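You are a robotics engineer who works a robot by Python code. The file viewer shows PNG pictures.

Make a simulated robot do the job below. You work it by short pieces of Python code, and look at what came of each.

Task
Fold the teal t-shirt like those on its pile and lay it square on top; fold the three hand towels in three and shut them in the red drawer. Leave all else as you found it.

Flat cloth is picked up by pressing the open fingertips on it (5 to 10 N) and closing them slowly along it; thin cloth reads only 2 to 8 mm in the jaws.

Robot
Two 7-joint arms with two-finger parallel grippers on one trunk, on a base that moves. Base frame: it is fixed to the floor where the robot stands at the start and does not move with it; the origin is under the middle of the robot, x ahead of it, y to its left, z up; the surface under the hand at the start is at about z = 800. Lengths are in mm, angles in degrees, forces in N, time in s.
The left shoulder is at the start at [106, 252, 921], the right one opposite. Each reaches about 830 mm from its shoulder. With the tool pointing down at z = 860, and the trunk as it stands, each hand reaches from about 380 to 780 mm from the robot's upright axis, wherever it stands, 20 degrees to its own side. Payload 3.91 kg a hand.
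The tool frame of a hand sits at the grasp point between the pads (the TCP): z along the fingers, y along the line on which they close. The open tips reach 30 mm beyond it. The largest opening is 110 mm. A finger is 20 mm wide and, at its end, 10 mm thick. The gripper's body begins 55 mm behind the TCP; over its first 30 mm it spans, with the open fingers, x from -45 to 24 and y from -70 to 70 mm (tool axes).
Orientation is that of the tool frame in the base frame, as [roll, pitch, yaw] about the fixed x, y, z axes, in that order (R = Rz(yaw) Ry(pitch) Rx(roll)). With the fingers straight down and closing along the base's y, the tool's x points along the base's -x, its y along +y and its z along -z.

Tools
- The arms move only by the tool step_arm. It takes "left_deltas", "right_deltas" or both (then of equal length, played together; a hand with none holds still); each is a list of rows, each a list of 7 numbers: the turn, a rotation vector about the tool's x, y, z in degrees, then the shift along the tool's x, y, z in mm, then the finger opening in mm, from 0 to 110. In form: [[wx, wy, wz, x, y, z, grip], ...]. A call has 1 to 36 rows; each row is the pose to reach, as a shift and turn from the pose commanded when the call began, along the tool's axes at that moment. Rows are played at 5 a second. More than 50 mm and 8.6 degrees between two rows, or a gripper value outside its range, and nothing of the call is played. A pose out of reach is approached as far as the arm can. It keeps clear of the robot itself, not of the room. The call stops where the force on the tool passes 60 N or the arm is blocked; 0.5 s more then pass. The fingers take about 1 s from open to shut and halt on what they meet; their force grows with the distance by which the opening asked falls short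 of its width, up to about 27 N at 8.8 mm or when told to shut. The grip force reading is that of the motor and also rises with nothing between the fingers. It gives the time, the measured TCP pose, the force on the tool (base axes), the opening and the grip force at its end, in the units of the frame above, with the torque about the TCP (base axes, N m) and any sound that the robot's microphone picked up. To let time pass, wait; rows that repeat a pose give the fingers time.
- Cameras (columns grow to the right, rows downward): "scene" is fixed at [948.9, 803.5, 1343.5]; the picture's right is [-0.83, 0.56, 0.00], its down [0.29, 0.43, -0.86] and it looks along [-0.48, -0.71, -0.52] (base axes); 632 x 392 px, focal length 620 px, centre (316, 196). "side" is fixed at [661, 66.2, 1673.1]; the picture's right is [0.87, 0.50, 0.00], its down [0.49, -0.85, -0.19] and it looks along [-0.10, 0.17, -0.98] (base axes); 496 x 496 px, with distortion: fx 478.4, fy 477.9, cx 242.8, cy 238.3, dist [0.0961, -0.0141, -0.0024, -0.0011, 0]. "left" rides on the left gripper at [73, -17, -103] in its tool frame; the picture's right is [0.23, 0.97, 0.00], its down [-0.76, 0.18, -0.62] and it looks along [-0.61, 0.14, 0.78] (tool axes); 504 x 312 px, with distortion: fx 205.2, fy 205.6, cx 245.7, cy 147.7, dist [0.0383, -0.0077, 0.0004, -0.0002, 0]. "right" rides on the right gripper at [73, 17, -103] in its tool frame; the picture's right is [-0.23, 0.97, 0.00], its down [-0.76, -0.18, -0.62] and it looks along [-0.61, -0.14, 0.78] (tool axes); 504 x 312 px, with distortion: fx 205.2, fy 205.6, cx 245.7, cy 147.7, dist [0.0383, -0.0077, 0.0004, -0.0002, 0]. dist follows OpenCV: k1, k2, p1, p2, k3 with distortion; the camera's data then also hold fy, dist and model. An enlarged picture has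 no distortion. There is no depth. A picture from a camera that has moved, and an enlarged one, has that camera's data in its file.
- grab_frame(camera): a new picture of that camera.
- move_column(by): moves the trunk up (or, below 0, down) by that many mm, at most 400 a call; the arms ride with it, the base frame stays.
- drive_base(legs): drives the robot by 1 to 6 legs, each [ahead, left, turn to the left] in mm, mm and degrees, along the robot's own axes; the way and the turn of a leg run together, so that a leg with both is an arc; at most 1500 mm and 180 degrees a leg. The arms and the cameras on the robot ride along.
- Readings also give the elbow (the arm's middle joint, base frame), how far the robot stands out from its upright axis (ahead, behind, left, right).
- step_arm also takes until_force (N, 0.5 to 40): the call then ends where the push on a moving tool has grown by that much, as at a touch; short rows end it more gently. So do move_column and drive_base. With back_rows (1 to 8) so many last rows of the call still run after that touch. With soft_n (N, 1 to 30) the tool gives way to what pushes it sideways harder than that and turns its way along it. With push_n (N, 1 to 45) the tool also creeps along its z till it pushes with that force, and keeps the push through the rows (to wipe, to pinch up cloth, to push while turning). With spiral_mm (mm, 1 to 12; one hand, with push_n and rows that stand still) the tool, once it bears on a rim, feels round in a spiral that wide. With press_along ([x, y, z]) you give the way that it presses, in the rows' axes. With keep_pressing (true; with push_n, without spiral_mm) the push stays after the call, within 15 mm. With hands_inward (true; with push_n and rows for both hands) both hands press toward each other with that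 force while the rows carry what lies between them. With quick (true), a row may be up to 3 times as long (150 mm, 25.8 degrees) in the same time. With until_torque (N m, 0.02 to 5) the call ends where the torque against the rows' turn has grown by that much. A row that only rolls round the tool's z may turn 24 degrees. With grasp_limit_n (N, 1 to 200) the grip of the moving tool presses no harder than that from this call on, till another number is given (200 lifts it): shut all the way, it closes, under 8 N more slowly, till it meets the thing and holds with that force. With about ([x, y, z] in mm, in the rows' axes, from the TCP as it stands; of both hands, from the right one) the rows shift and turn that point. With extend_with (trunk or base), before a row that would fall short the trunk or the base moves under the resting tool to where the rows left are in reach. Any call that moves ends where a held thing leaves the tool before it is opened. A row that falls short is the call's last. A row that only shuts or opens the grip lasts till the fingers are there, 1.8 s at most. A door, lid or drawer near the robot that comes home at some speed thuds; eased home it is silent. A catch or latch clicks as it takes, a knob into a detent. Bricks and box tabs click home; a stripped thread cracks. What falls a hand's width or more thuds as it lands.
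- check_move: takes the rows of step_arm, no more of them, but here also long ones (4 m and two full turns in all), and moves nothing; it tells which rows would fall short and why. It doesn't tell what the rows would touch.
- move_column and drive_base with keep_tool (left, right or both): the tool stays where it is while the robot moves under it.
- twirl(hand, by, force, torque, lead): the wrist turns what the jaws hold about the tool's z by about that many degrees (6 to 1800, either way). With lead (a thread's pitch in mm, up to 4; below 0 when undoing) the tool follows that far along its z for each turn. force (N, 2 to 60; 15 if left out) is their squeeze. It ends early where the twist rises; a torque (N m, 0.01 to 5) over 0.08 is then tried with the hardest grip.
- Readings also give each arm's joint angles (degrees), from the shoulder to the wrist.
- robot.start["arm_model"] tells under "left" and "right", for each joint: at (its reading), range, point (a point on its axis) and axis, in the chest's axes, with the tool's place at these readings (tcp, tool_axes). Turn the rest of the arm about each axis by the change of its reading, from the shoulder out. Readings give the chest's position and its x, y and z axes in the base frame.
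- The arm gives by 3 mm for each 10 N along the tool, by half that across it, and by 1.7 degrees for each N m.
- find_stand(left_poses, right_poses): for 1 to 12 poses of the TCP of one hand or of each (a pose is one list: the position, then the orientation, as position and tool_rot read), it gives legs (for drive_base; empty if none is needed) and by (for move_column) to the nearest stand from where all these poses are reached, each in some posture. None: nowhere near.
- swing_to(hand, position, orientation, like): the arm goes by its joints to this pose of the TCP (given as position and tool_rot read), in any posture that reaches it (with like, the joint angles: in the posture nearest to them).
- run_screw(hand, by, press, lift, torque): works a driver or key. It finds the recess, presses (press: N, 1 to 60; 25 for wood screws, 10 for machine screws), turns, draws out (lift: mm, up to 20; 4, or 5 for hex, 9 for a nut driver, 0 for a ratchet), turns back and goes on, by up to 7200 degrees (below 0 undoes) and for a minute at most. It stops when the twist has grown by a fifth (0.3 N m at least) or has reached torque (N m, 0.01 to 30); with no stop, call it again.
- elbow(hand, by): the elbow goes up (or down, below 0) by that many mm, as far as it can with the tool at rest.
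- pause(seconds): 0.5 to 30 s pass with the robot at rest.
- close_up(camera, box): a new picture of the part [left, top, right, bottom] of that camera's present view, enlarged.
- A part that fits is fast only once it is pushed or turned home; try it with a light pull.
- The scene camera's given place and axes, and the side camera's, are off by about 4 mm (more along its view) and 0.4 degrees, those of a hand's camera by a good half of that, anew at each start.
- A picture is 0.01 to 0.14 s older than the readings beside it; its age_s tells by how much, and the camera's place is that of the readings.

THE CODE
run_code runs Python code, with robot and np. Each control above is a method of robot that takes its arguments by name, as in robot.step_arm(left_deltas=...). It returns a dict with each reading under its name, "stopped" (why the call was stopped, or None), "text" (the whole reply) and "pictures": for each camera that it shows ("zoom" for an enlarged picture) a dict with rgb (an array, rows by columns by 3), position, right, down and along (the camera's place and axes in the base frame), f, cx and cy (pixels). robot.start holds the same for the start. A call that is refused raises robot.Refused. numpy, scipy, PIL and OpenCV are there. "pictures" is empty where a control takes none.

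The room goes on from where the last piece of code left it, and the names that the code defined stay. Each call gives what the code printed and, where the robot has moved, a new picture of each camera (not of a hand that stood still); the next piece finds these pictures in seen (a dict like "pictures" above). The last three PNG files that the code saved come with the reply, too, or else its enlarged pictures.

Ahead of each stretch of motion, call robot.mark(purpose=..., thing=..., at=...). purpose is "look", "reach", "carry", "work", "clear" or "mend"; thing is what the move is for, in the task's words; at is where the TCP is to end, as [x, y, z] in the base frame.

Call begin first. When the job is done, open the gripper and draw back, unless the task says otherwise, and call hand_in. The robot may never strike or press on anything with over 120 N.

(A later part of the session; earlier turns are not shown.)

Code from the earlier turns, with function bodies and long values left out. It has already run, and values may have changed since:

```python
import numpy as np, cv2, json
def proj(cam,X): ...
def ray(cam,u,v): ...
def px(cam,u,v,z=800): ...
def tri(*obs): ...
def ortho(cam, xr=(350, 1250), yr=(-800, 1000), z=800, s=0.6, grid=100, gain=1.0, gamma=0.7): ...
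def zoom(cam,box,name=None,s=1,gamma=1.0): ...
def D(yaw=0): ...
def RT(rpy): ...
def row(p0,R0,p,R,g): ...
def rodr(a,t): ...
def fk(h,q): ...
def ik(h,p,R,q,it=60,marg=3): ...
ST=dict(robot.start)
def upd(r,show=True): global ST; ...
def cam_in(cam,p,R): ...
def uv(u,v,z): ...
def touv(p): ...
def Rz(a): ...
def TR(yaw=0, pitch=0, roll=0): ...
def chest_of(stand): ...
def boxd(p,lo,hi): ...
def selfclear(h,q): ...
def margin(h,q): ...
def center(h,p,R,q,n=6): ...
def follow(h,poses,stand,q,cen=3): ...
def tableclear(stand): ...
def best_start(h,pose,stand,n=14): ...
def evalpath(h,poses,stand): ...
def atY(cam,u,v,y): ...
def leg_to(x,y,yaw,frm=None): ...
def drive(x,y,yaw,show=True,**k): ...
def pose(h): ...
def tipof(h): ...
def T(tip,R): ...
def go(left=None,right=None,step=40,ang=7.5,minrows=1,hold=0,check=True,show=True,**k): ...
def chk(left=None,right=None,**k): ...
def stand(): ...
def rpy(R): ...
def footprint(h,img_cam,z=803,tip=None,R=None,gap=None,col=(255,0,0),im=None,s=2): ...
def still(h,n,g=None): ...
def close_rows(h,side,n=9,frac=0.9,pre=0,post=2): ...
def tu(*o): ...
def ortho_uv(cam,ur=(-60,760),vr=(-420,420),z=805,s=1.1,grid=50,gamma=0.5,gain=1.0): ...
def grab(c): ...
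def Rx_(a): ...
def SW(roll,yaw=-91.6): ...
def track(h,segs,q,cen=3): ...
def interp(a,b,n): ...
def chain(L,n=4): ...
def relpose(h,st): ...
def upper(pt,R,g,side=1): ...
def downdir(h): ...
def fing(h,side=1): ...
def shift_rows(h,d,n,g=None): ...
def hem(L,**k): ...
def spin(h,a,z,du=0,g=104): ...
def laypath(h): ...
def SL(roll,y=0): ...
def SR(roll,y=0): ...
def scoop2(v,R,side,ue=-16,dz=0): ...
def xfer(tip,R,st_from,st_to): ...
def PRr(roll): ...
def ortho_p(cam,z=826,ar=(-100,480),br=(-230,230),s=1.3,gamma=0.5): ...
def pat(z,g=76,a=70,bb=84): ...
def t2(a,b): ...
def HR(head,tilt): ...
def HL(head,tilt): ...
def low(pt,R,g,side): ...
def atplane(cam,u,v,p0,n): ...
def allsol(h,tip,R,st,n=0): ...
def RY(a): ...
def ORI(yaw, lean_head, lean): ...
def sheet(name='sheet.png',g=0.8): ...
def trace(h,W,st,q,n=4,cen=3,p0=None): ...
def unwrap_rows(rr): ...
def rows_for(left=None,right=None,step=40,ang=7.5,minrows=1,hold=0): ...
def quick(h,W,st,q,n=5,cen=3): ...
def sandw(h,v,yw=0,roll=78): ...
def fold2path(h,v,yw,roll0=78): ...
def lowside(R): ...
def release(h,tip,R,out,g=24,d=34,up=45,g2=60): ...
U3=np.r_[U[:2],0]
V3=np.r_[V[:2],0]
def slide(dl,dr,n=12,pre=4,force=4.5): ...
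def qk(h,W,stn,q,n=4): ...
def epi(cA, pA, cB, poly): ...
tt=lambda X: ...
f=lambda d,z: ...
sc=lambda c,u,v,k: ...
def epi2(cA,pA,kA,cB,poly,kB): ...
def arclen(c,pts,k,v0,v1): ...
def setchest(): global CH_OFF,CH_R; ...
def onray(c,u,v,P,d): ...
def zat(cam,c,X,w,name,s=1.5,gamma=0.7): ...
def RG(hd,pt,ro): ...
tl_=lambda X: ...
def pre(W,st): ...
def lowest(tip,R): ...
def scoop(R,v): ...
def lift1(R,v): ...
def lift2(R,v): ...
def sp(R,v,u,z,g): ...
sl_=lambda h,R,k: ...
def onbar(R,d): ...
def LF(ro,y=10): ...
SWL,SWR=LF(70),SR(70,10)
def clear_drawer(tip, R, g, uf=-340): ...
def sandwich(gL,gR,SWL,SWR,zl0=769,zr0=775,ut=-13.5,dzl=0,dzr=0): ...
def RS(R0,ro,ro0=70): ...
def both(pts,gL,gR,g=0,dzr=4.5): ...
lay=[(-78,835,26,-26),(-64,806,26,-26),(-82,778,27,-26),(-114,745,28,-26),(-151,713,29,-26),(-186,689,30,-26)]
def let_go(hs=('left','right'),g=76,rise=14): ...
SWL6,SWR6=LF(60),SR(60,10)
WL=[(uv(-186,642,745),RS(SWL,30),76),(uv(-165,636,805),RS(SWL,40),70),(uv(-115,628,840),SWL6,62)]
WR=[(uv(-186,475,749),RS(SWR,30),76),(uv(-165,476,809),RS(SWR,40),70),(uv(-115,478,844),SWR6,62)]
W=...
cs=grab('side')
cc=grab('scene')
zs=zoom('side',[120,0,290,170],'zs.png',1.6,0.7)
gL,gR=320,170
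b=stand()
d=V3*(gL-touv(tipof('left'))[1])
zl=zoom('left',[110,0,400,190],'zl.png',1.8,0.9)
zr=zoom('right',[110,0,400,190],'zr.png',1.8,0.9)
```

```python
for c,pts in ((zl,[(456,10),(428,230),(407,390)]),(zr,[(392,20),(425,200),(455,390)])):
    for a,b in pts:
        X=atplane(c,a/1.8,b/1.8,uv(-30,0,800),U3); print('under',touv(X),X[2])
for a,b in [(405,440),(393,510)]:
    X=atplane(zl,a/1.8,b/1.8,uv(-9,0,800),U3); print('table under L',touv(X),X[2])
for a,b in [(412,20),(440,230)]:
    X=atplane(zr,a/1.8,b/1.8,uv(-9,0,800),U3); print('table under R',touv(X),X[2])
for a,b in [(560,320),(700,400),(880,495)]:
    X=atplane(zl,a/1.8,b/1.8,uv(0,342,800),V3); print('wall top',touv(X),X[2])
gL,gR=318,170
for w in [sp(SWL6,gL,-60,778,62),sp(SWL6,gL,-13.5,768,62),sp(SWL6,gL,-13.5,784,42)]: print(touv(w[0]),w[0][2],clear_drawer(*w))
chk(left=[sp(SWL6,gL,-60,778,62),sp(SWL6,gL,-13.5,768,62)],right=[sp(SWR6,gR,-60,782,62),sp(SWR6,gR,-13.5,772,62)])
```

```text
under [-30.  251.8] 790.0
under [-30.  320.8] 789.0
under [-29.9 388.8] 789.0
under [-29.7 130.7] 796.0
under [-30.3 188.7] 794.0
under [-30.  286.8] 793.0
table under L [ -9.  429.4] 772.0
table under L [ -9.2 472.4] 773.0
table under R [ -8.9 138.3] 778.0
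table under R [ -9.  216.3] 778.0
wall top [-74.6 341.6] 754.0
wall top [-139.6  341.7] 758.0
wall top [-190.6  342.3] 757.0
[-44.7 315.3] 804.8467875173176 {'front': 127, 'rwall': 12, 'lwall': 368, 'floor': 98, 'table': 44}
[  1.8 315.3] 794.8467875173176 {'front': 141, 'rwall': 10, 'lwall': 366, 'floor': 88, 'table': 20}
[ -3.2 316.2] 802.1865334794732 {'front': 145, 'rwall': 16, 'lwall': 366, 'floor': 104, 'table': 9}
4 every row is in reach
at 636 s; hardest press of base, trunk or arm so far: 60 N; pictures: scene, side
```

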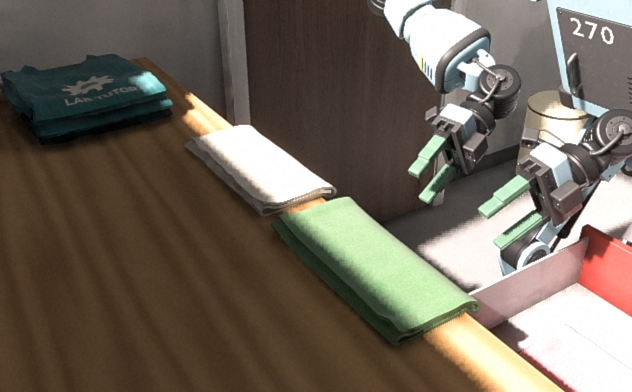

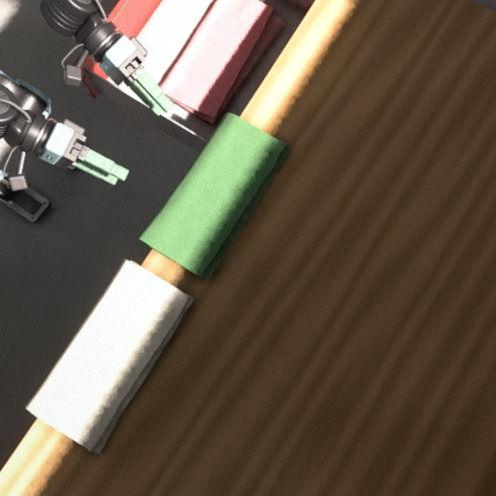

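```python
def sandwich(gL,gR,SWL,SWR,zl0=768,zr0=772,ut=-13.0,pre=9):
    go(left=[sp(SWL,gL,-62,zl0+pre,66),sp(SWL,gL,-36,zl0+2,66),sp(SWL,gL,ut,zl0,66)],right=[sp(SWR,gR,-62,zr0+pre,66),sp(SWR,gR,-36,zr0+2,66),sp(SWR,gR,ut,zr0,66)],step=16,show=False)
    print('in',ST['left_wrist_force'],ST['right_wrist_force'])
    WL=[sp(SWL,gL,ut,783,46),sp(SWL,gL,ut,793,26),sp(SWL,gL,ut,797.5,11)]; WR=[sp(SWR,gR,ut,788,46),sp(SWR,gR,ut,798,26),sp(SWR,gR,ut,802.5,11)]
    WL.append((WL[-1][0],SWL,0)); WR.append((WR[-1][0],SWR,0))
    return go(left=WL,right=WR,minrows=8,hold=3)
sandwich(gL,gR,SWL6,SWR6)
zl=zoom('left',[160,0,340,180],'zl.png',1.8,1.0)
zr=zoom('right',[160,0,340,180],'zr.png',1.8,1.0)
zs=zoom('side',[115,100,305,290],'zs.png',1.6,1.0)
```

```text
in [0.1, 0.6, -1.0] [-0.4, -0.4, -0.4]
t 640.6 stopped: None
  left [417.7, 337.7, 817.6] [-119.6, 0.0, -101.8] F [1.0, -1.3, 1.9] gap 7.6 gf 27.6 q [65, 29, -48, 94, 6, -51, 136] elb [26.9, 575.9, 884.0]
  right [413.9, 183.3, 823.5] [-119.7, 0.0, -81.6] F [0.4, 1.4, 2.4] gap 7.6 gf 25.6 q [110, 9, -113, 80, 15, -56, 12] elb [138.9, -95.0, 1050.9]
  base [-249.5, 190.7, -1.7] chest [-198.2, 189.3, 1124.3] bow 28.6 travel [-379.0, 135.0]
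at 641 s; hardest press of base, trunk or arm so far: 60 N; pictures: scene, right, left, side, zl.png, zr.png, zs.png
```

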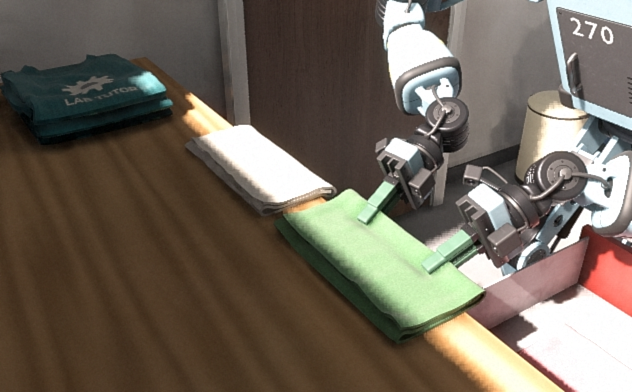

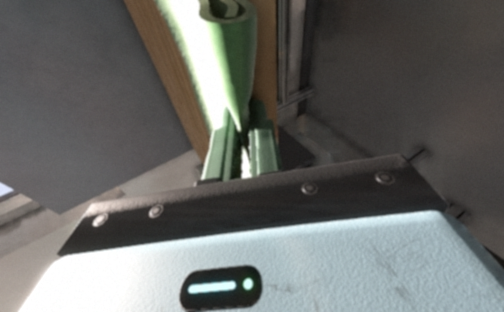

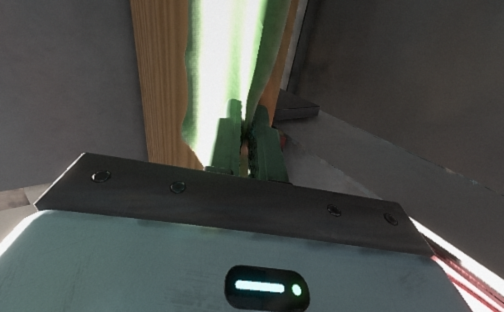

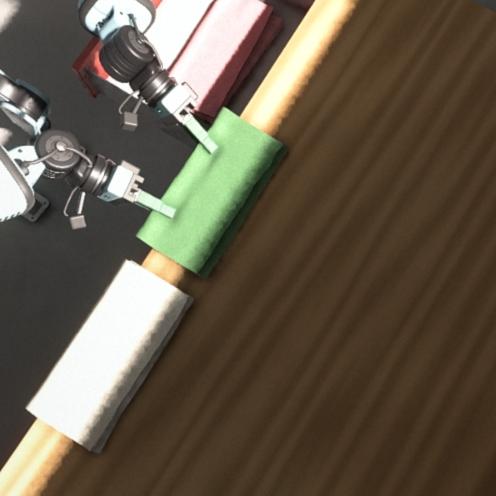

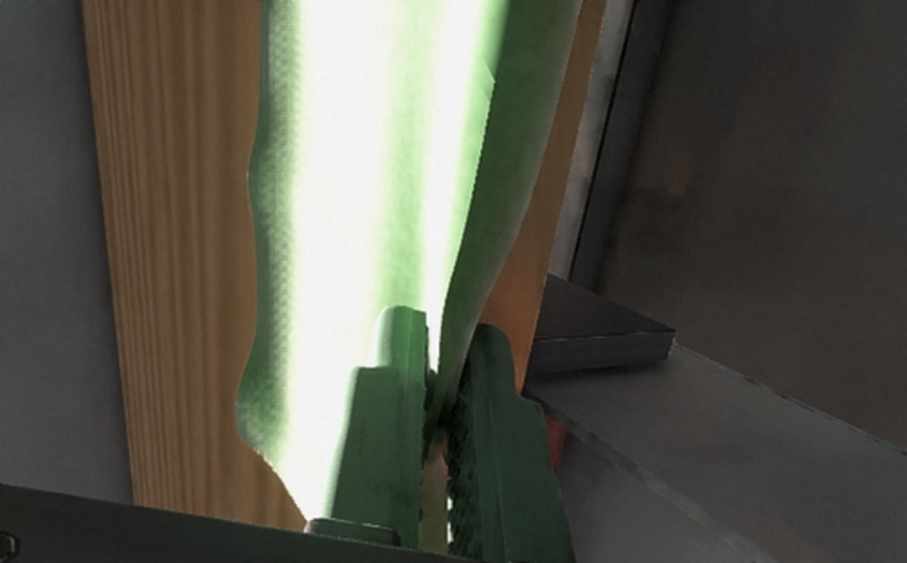

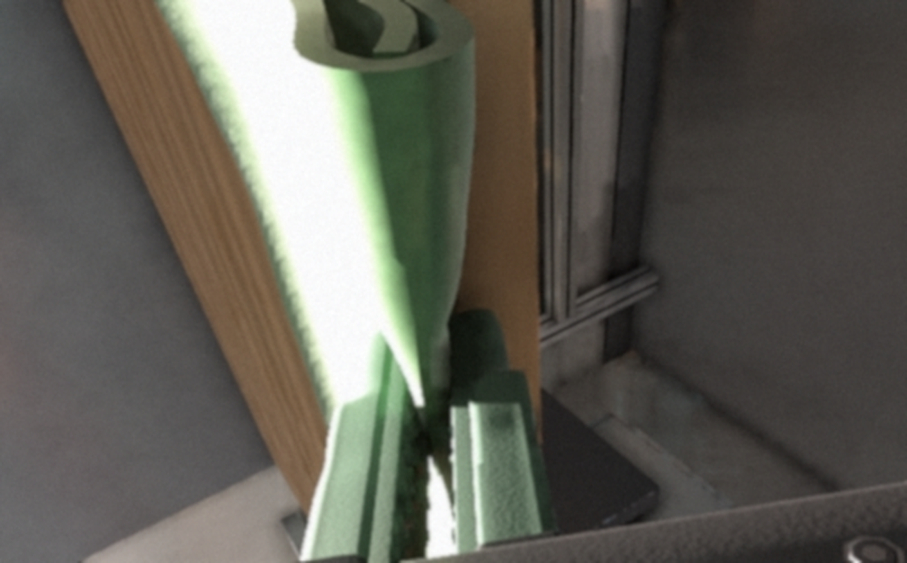

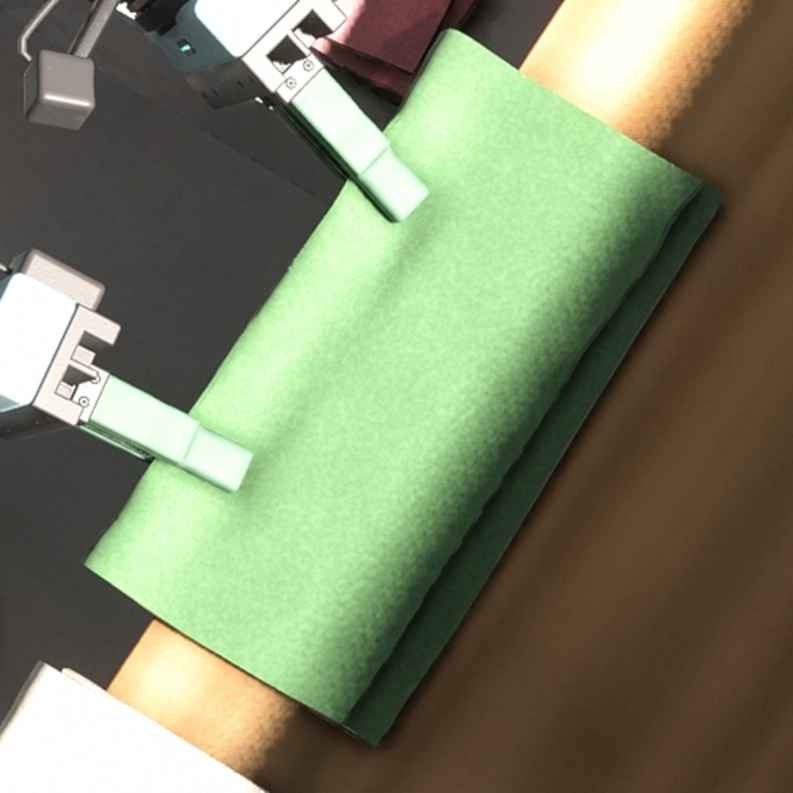

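```python
def both(pts,gL,gR,g=0,dzr=4.5):
    return dict(left=[(uv(u,gL,z),RS(SWL6,ro,60),g) for u,z,ro in pts],right=[(uv(u,gR,z+dzr),RS(SWR6,ro,60),g) for u,z,ro in pts])
lift=[(-10,822,58),(-2,860,50),(0,905,40),(-12,941,32),(-52,946,28),(-90,924,26)]
robot.mark(purpose='carry',thing='green hand towel',at=[float(x) for x in T(uv(-190,479,708),RS(SWR6,30,60))])
go(**both(lift,gL-2,gR+1),step=15,ang=5)
assert ST['left_finger_gap']>5 and ST['right_finger_gap']>5
b=stand(); d=V3*(479-touv(tipof('right'))[1]+4)
drive(b[0]+d[0],b[1]+d[1],b[2])
print(touv(tipof('left')),touv(tipof('right')))
zr=zoom('right',[120,0,380,190],'zr.png',1.8,0.9)
zs=zoom('side',[140,0,310,170],'zs.png',1.6,0.9)
```

```text
t 644.3 stopped: None
  left [351.7, 338.5, 950.2] [-153.9, -5.7, -99.9] F [0.6, -0.8, -1.3] gap 7.4 gf 26.8 q [86, 29, -43, 102, 49, -99, 131] elb [96.9, 573.9, 969.0]
  right [347.8, 185.1, 954.5] [-153.8, 5.4, -83.2] F [-0.1, 1.9, -0.9] gap 7.4 gf 25.9 q [129, 13, -102, 87, 77, -66, -18] elb [137.9, -119.1, 1165.0]
  base [-249.5, 190.7, -1.7] chest [-197.6, 189.4, 1123.8] bow 28.7 travel [-379.0, 135.0]
t 647.7 stopped: None
  left [361.3, 653.3, 950.2] [-153.9, -5.7, -99.9] F [0.6, -0.7, -1.4] gap 7.4 gf 27.1 q [86, 29, -43, 102, 49, -99, 131] elb [106.0, 889.0, 968.9]
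  right [357.0, 499.5, 954.3] [-153.8, 5.4, -83.2] F [0.0, 1.7, -0.8] gap 7.4 gf 25.5 q [129, 13, -102, 87, 77, -66, -18] elb [147.1, 196.0, 1165.2]
  base [-238.8, 508.1, -1.9] chest [-188.6, 504.0, 1123.8] bow 28.7 travel [-379.0, 136.0]
[-88.8 630.7] [-88.7 485.8]
at 649 s; hardest press of base, trunk or arm so far: 60 N; pictures: scene, right, left, side, zr.png, zs.png
```

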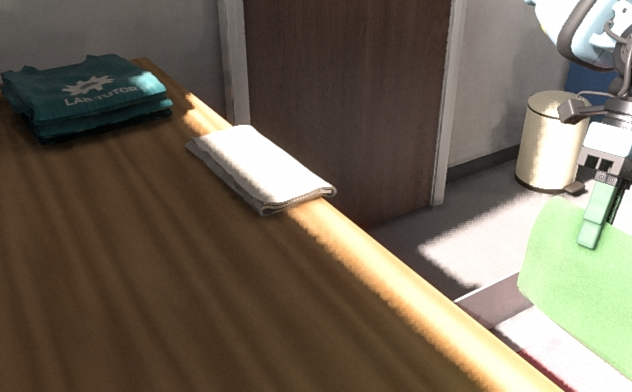

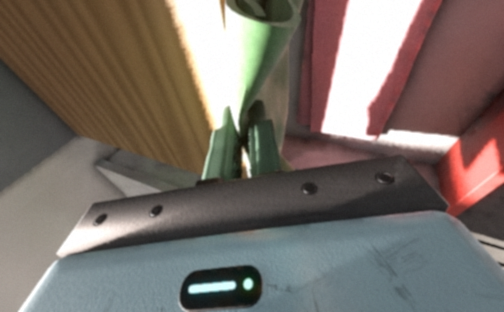

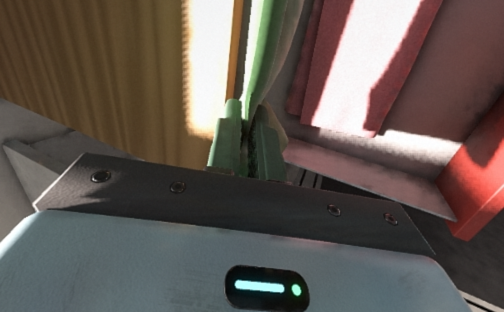

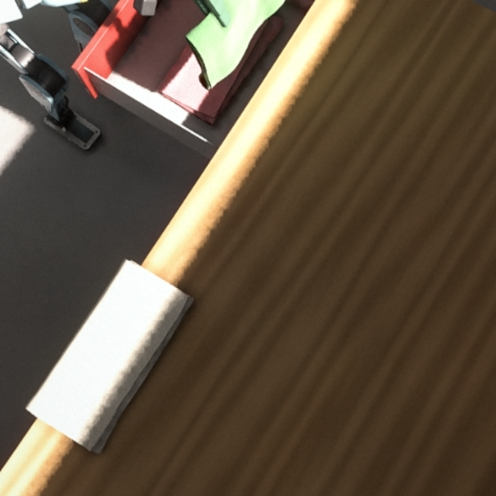

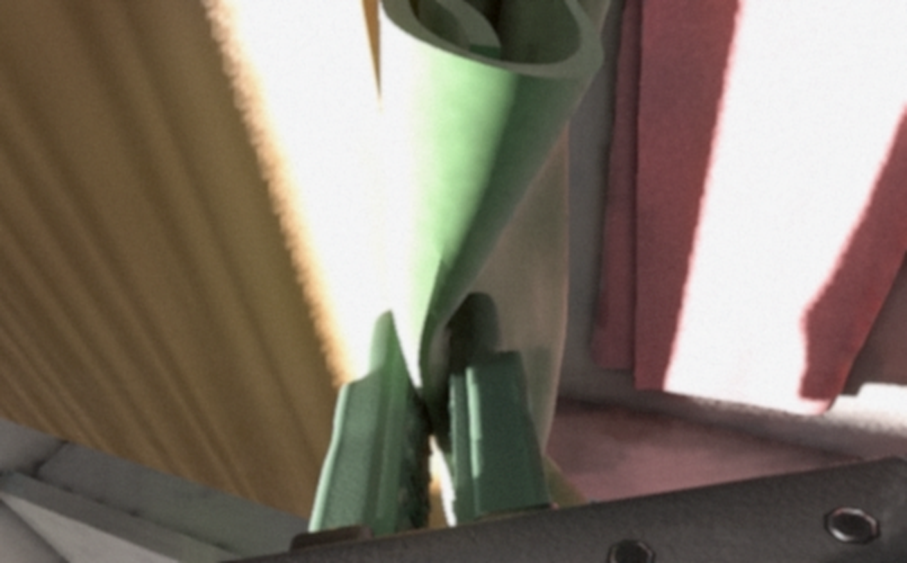

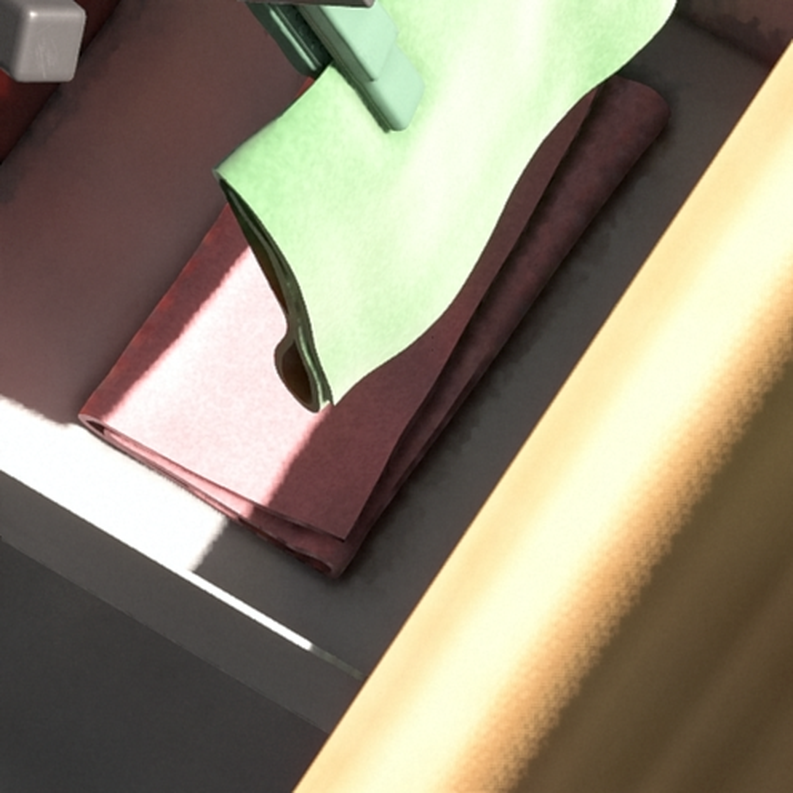

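```python
gL2,gR2=624.5,480
lay=[(-86,870,26),(-76,816,26),(-92,788,27),(-120,760,28),(-152,730,29),(-184,706,30)]
W=both(lay,gL2,gR2)
print([clear_drawer(*W[h][-1]) for h in W])
go(**W,step=12,ang=5)
zl=zoom('left',[60,0,440,200],'zl.png',1.8,0.7)
zr=zoom('right',[60,0,440,200],'zr.png',1.8,0.7)
zs=zoom('side',[120,0,290,170],'zs.png',1.6,0.7)
```

```text
[{'front': 31, 'rwall': 205, 'lwall': 60, 'floor': 29, 'table': 150}, {'front': 32, 'rwall': 25, 'lwall': 241, 'floor': 34, 'table': 154}]
t 653.6 stopped: None
  left [263.9, 648.8, 731.6] [-149.7, -4.9, -100.4] F [0.8, 0.5, -1.5] gap 7.4 gf 27.1 q [56, 36, -52, 112, 24, -74, 139] elb [-10.9, 926.9, 870.9]
  right [259.0, 496.0, 736.3] [-149.5, 5.0, -82.8] F [0.3, 0.0, -0.5] gap 7.4 gf 25.5 q [108, 13, -115, 99, 39, -61, 11] elb [141.8, 195.2, 1037.1]
  base [-238.8, 507.9, -1.9] chest [-188.5, 503.6, 1123.6] bow 28.7 travel [-379.0, 136.0]
at 654 s; hardest press of base, trunk or arm so far: 60 N; pictures: scene, right, left, side, zl.png, zr.png, zs.png
```

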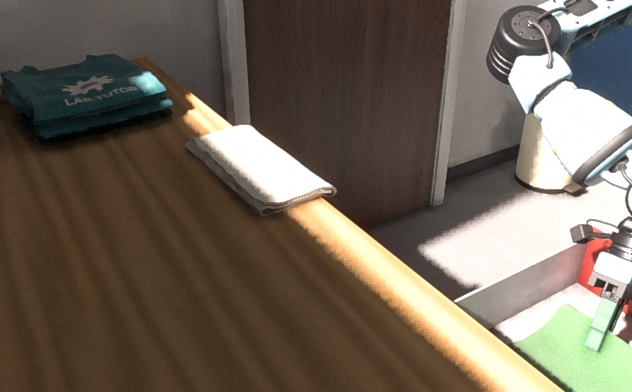

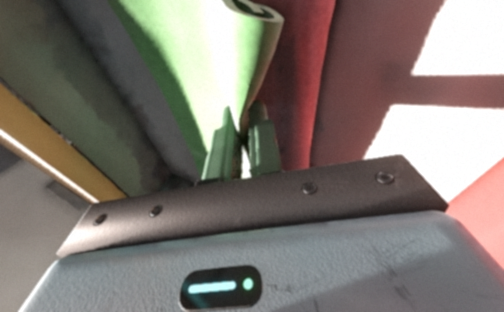

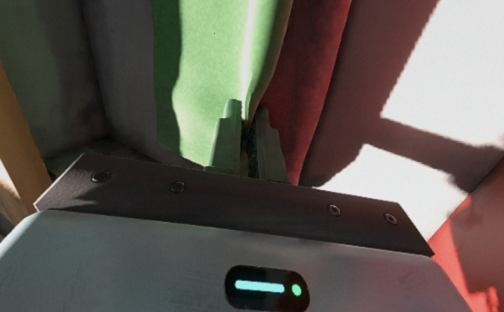

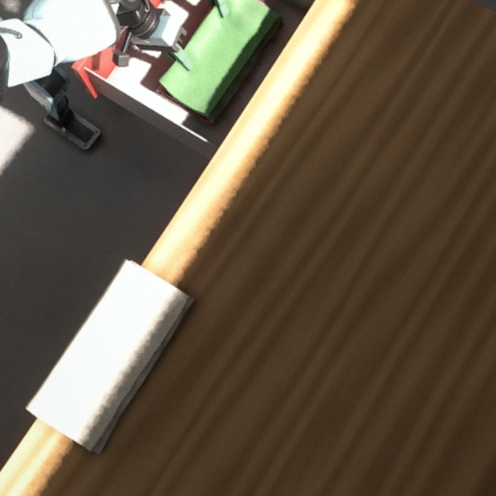

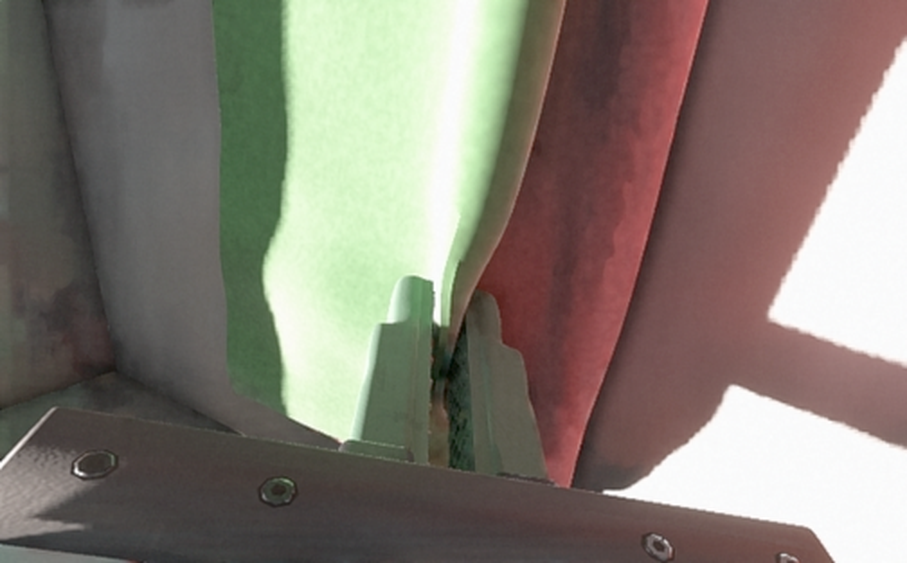

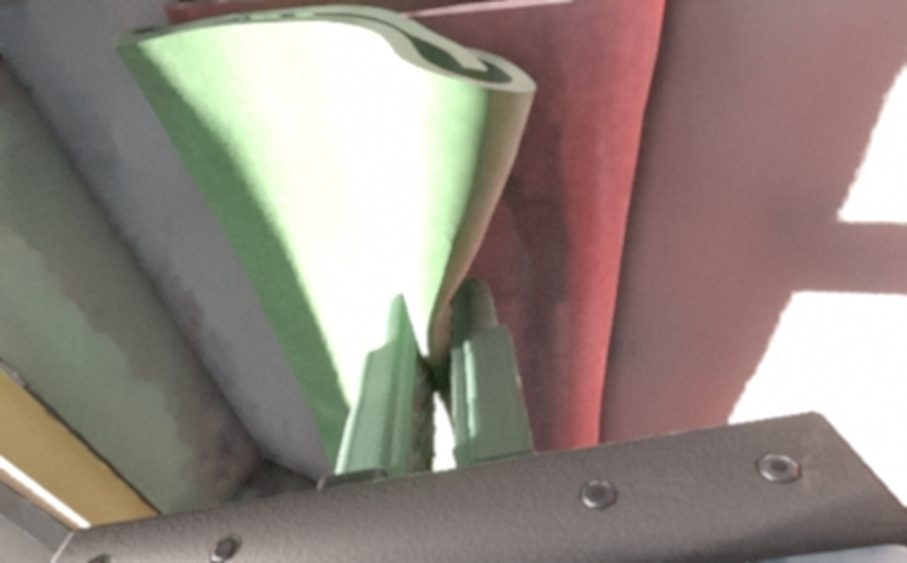

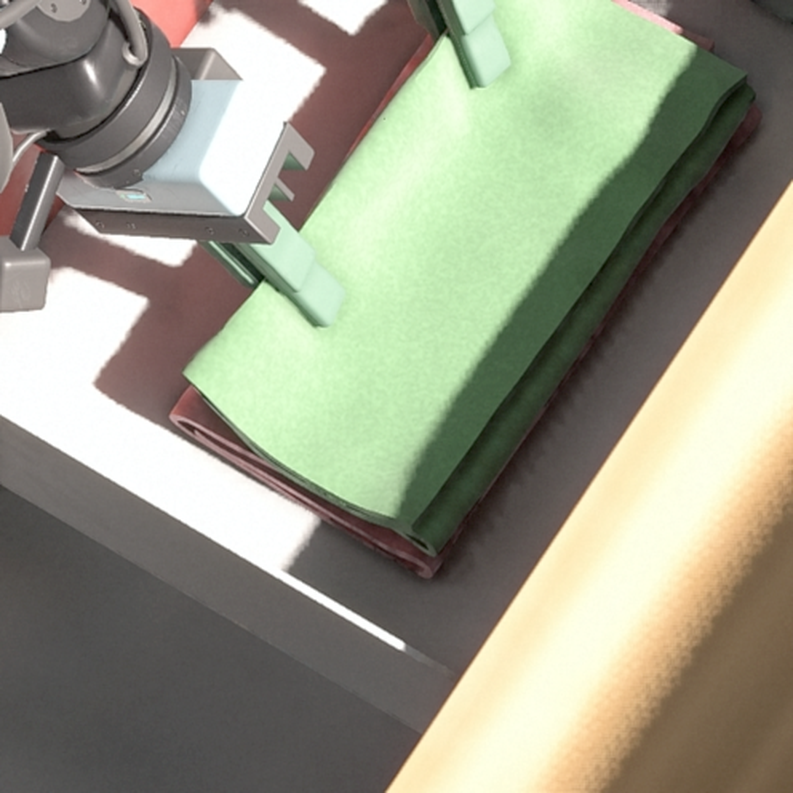

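```python
robot.mark(purpose='clear',thing='green hand towel',at=[float(x) for x in T(uv(-115,475,845),SWR6)])
let_go()
print(ST['left_wrist_force'],ST['right_wrist_force'])
WL=[(uv(-184,625,758),RS(SWL6,30,60),76),(uv(-165,628,808),RS(SWL6,40,60),70),(uv(-115,634,840),SWL6,66)]
WR=[(uv(-184,480,762),RS(SWR6,30,60),76),(uv(-165,477,812),RS(SWR6,40,60),70),(uv(-115,474,844),SWR6,66)]
go(left=WL,right=WR,step=20,show=False)
gL,gR=-8,-168
b=stand(); d=V3*(gL-touv(tipof('left'))[1]-3)
robot.mark(purpose='reach',thing='white hand towel',at=[float(x) for x in T(uv(-12,gR,807),SWR6)])
drive(b[0]+d[0],b[1]+d[1],-1.7)
print(touv(tipof('left')),touv(tipof('right')))
zl=zoom('left',[110,0,400,190],'zl.png',1.8,1.2)
zr=zoom('right',[110,0,400,190],'zr.png',1.8,1.2)
zs=zoom('side',[120,0,290,170],'zs.png',1.6,0.7)
```

```text
[0.5, 1.0, -1.3] [0.0, -0.1, -0.7]
t 663.6 stopped: None
  left [306.6, 9.3, 855.1] [-120.1, 0.0, -100.9] F [0.5, 0.9, -1.4] gap 66.2 gf 0.0 q [58, 39, -49, 121, 4, -66, 143] elb [-24.0, 290.9, 887.1]
  right [304.6, -160.0, 860.1] [-120.1, -0.2, -81.3] F [0.0, -0.2, -0.6] gap 66.5 gf 0.0 q [117, 14, -117, 108, 16, -75, 20] elb [138.1, -462.0, 1090.0]
  base [-253.0, -149.4, -1.1] chest [-202.3, -149.8, 1123.3] bow 28.7 travel [-378.0, 136.0]
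[-112.5  -14.2] [-109.9 -174.7]
at 664 s; hardest press of base, trunk or arm so far: 60 N; pictures: scene, right, left, side, zl.png, zr.png, zs.png
```

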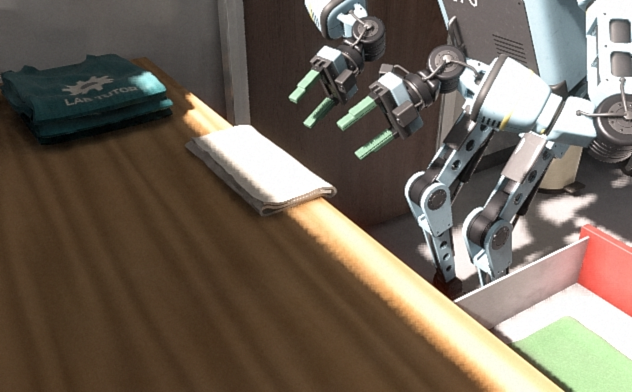

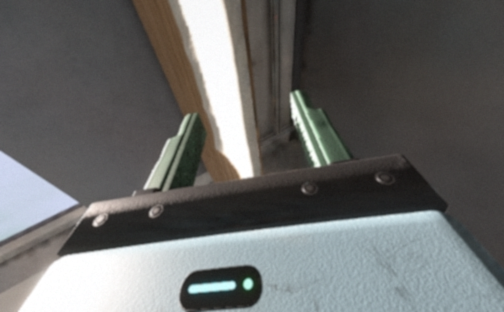

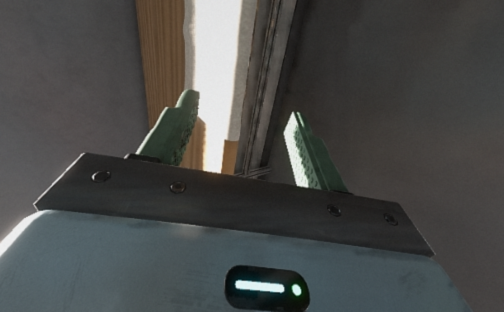

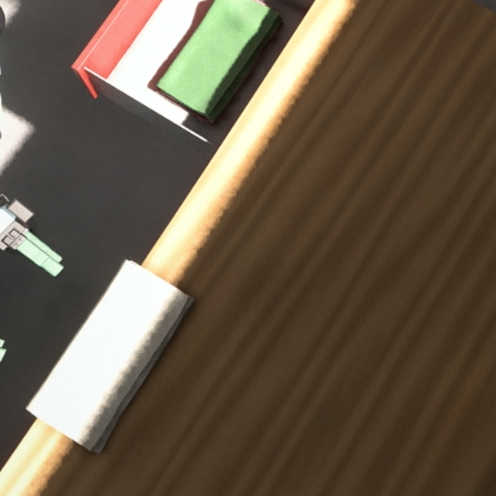

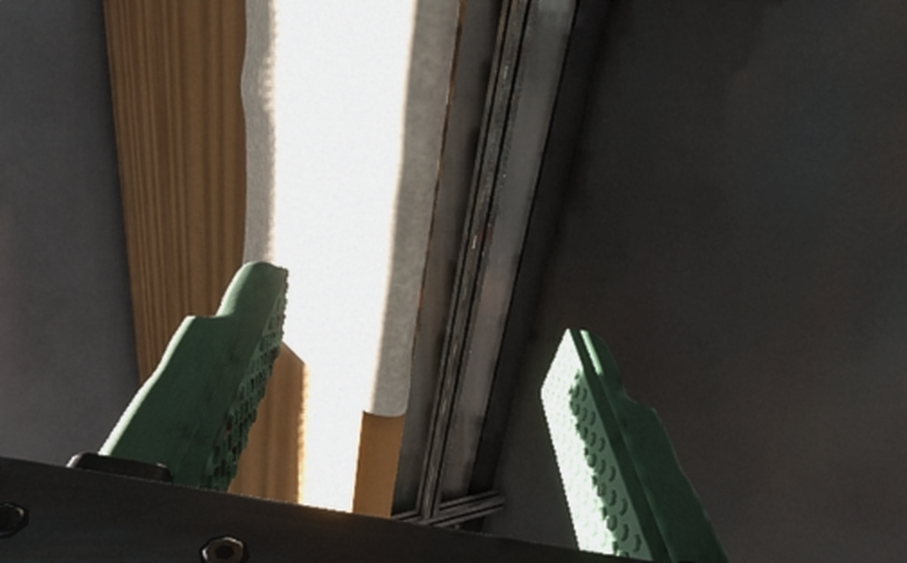

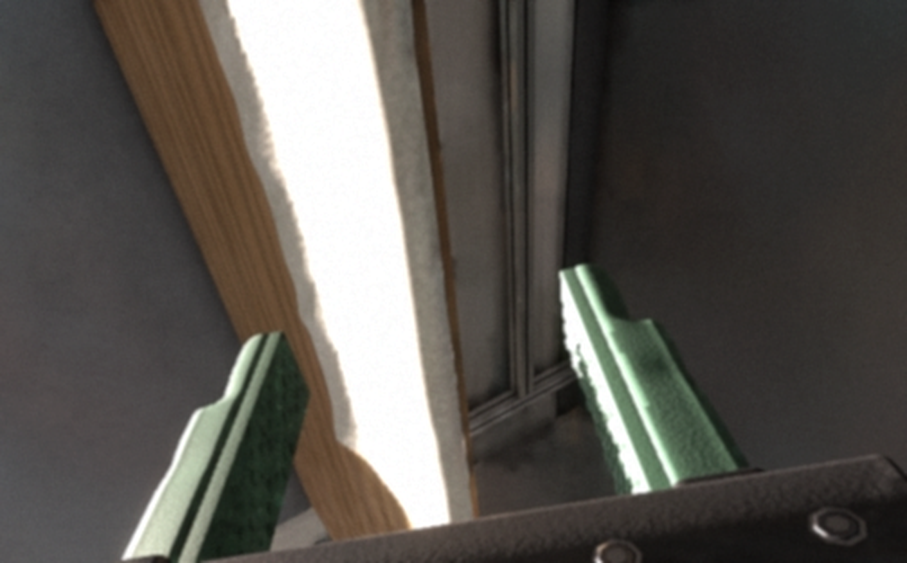

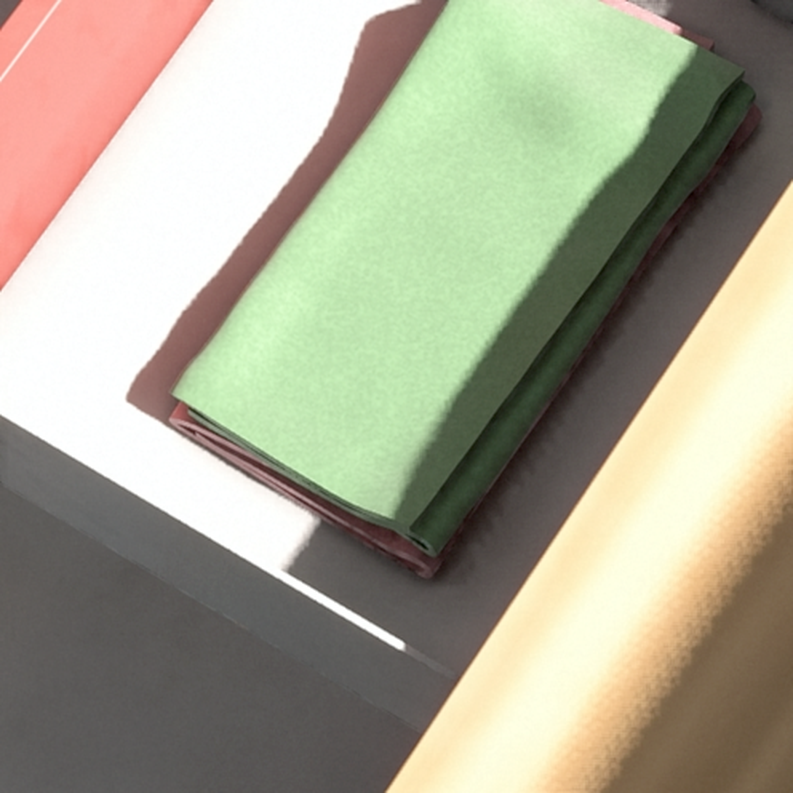

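```python
for c,pts in ((zl,[(458,10),(430,230),(409,390)]),(zr,[(412,20),(434,200),(459,390)])):
    for a,b in pts:
        X=atplane(c,a/1.8,b/1.8,uv(-30,0,800),U3); print('under',touv(X),X[2])
for a,b in [(403,440),(393,510)]:
    X=atplane(zl,a/1.8,b/1.8,uv(-9,0,800),U3); print('table under L',touv(X),X[2])
for a,b in [(427,20),(452,230)]:
    X=atplane(zr,a/1.8,b/1.8,uv(-9,0,800),U3); print('table under R',touv(X),X[2])
zc=zoom('scene',[480,290,632,392],'zc.png',1.5,1.2)
for z_ in (695,705,715):
    X=px(zs,175/1.6,399/1.6,z_); print(z_,touv(X),np.round(proj(zc,X)*1.5))
    X=px(zs,410/1.6,528/1.6,z_); print('  A corner',touv(X),np.round(proj(zc,X)*1.5))
```

```text
under [-29.6 -87.4] 791.0
under [-30.5 -18.4] 789.0
under [-30.4  48.7] 788.0
under [ -29.9 -218.4] 793.0
under [ -30.5 -162.4] 794.0
under [-30.1 -67.4] 794.0
table under L [-9.5 89.3] 773.0
table under L [ -8.7 133.3] 773.0
table under R [  -9.1 -211.8] 776.0
table under R [  -9.2 -134.8] 776.0
695 [-223.2  410.2] [576. 165.]
  A corner [-93.8 413.2] [242. 367.]
705 [-218.7  406.7] [562. 135.]
  A corner [-90.7 409.6] [229. 333.]
715 [-214.2  403. ] [547. 104.]
  A corner [-87.5 405.9] [215. 299.]
at 664 s; hardest press of base, trunk or arm so far: 60 N; pictures: zc.png
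```

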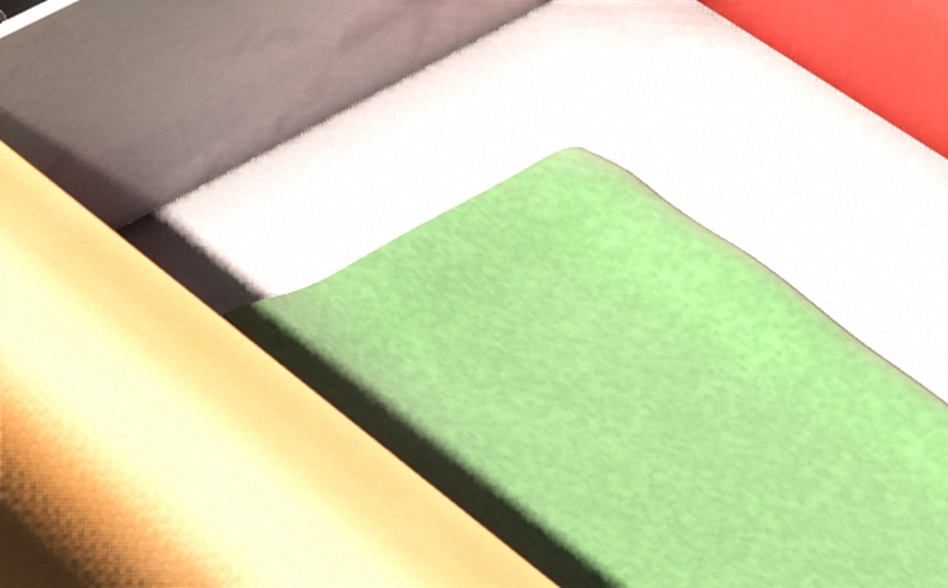

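```python
gL,gR=-12,-166
sandwich(gL,gR,SWL6,SWR6)
zl=zoom('left',[160,0,340,180],'zl.png',1.8,1.4)
zr=zoom('right',[160,0,340,180],'zr.png',1.8,1.4)
zs=zoom('side',[0,245,215,460],'zs.png',1.6,1.4)
```

```text
in [0.4, 0.9, -1.0] [0.0, -0.1, -0.2]
t 668.2 stopped: None
  left [409.2, 8.9, 817.2] [-119.6, -0.2, -101.9] F [0.9, 0.3, 0.0] gap 7.8 gf 26.9 q [66, 31, -50, 95, 8, -50, 137] elb [19.0, 250.0, 891.0]
  right [404.8, -154.2, 823.4] [-119.4, 0.1, -81.7] F [1.0, 0.5, 2.8] gap 8.1 gf 26.0 q [112, 8, -116, 81, 16, -57, 16] elb [139.0, -429.9, 1062.1]
  base [-253.0, -149.6, -1.1] chest [-202.6, -150.6, 1124.0] bow 28.7 travel [-378.0, 136.0]
at 668 s; hardest press of base, trunk or arm so far: 60 N; pictures: scene, right, left, side, zl.png, zr.png, zs.png
```

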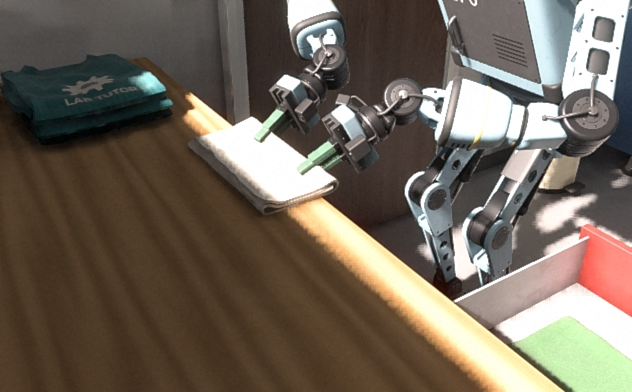

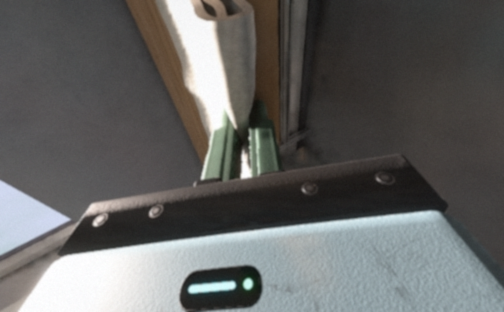

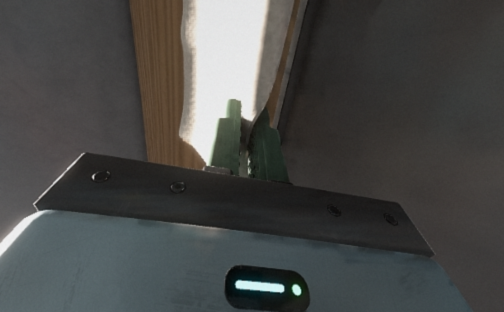

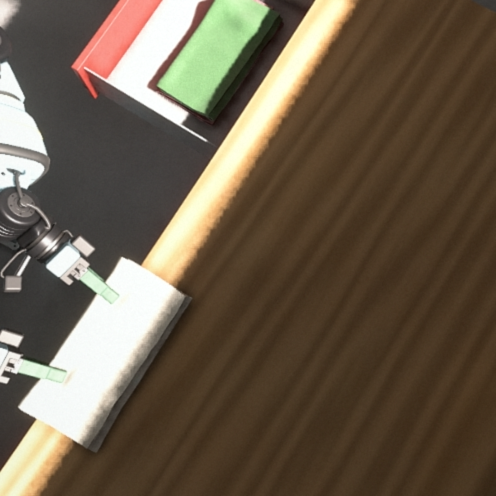

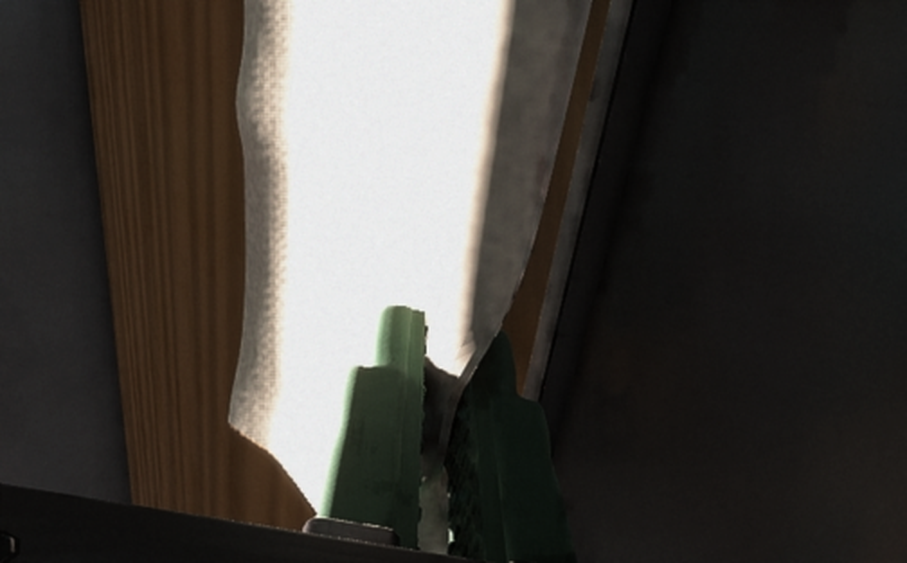

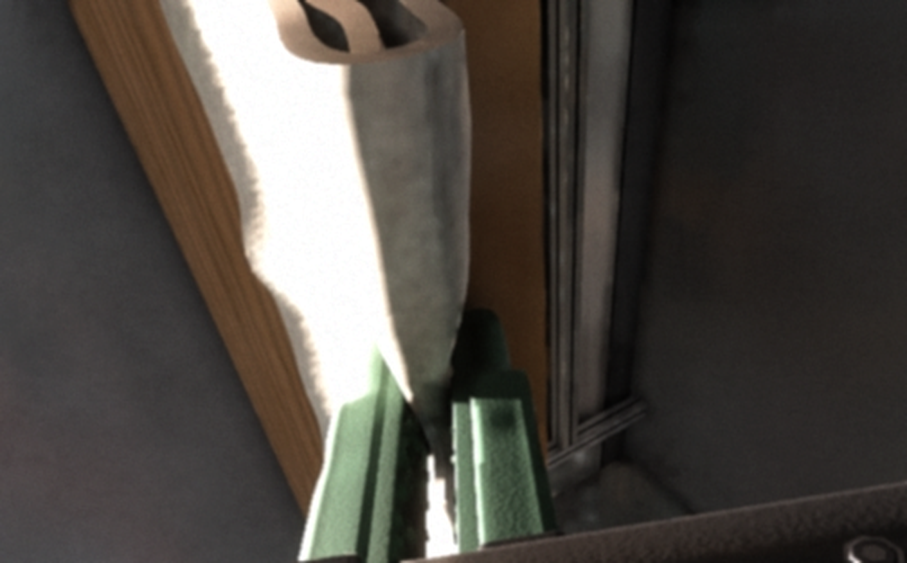

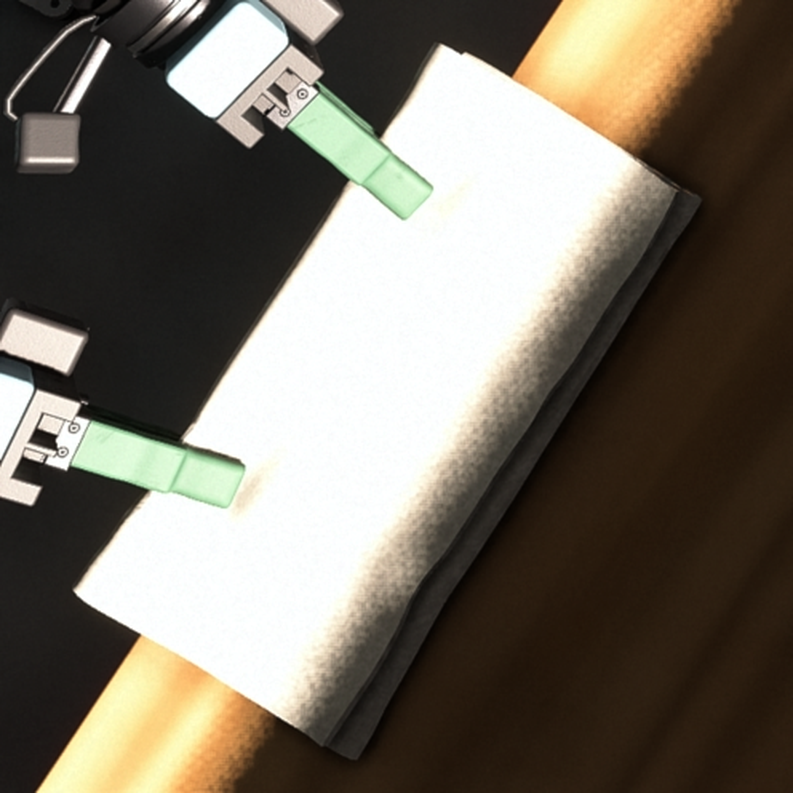

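```python
robot.mark(purpose='carry',thing='white hand towel',at=[float(x) for x in T(uv(-184,480,728),RS(SWR6,30,60))])
go(**both(lift,gL-2.5,gR+1.5),step=15,ang=5)
assert ST['left_finger_gap']>5 and ST['right_finger_gap']>5
b=stand(); d=V3*(482-touv(tipof('right'))[1])
drive(b[0]+d[0],b[1]+d[1],b[2])
print(touv(tipof('left')),touv(tipof('right')))
zr=zoom('right',[120,0,380,190],'zr.png',1.8,1.2)
zs=zoom('side',[140,0,310,170],'zs.png',1.6,1.2)
```

```text
t 671.9 stopped: None
  left [341.7, 8.0, 950.4] [-153.5, -5.3, -99.9] F [0.1, 0.8, -1.3] gap 7.6 gf 27.2 q [87, 31, -45, 103, 51, -97, 132] elb [85.9, 249.0, 977.1]
  right [337.8, -150.7, 954.3] [-154.0, 5.5, -83.6] F [0.2, 0.1, -0.7] gap 7.8 gf 25.5 q [131, 13, -105, 88, 79, -64, -16] elb [134.0, -453.9, 1179.0]
  base [-253.0, -149.6, -1.1] chest [-202.6, -150.6, 1125.2] bow 28.6 travel [-378.0, 136.0]
t 678.0 stopped: None
  left [358.8, 657.9, 950.7] [-153.5, -5.3, -99.7] F [0.3, 1.1, -1.4] gap 7.6 gf 27.0 q [87, 31, -45, 103, 51, -97, 132] elb [103.0, 897.1, 977.0]
  right [355.5, 499.6, 954.5] [-154.0, 5.5, -83.4] F [0.0, 0.1, -1.0] gap 7.8 gf 25.2 q [131, 13, -105, 88, 79, -64, -16] elb [152.1, 195.0, 1178.9]
  base [-233.6, 497.6, -1.0] chest [-185.3, 497.9, 1125.2] bow 28.6 travel [-380.0, 135.0]
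[-91.2 635.4] [-90.3 485.9]
at 678 s; hardest press of base, trunk or arm so far: 60 N; pictures: scene, right, left, side, zr.png, zs.png
```

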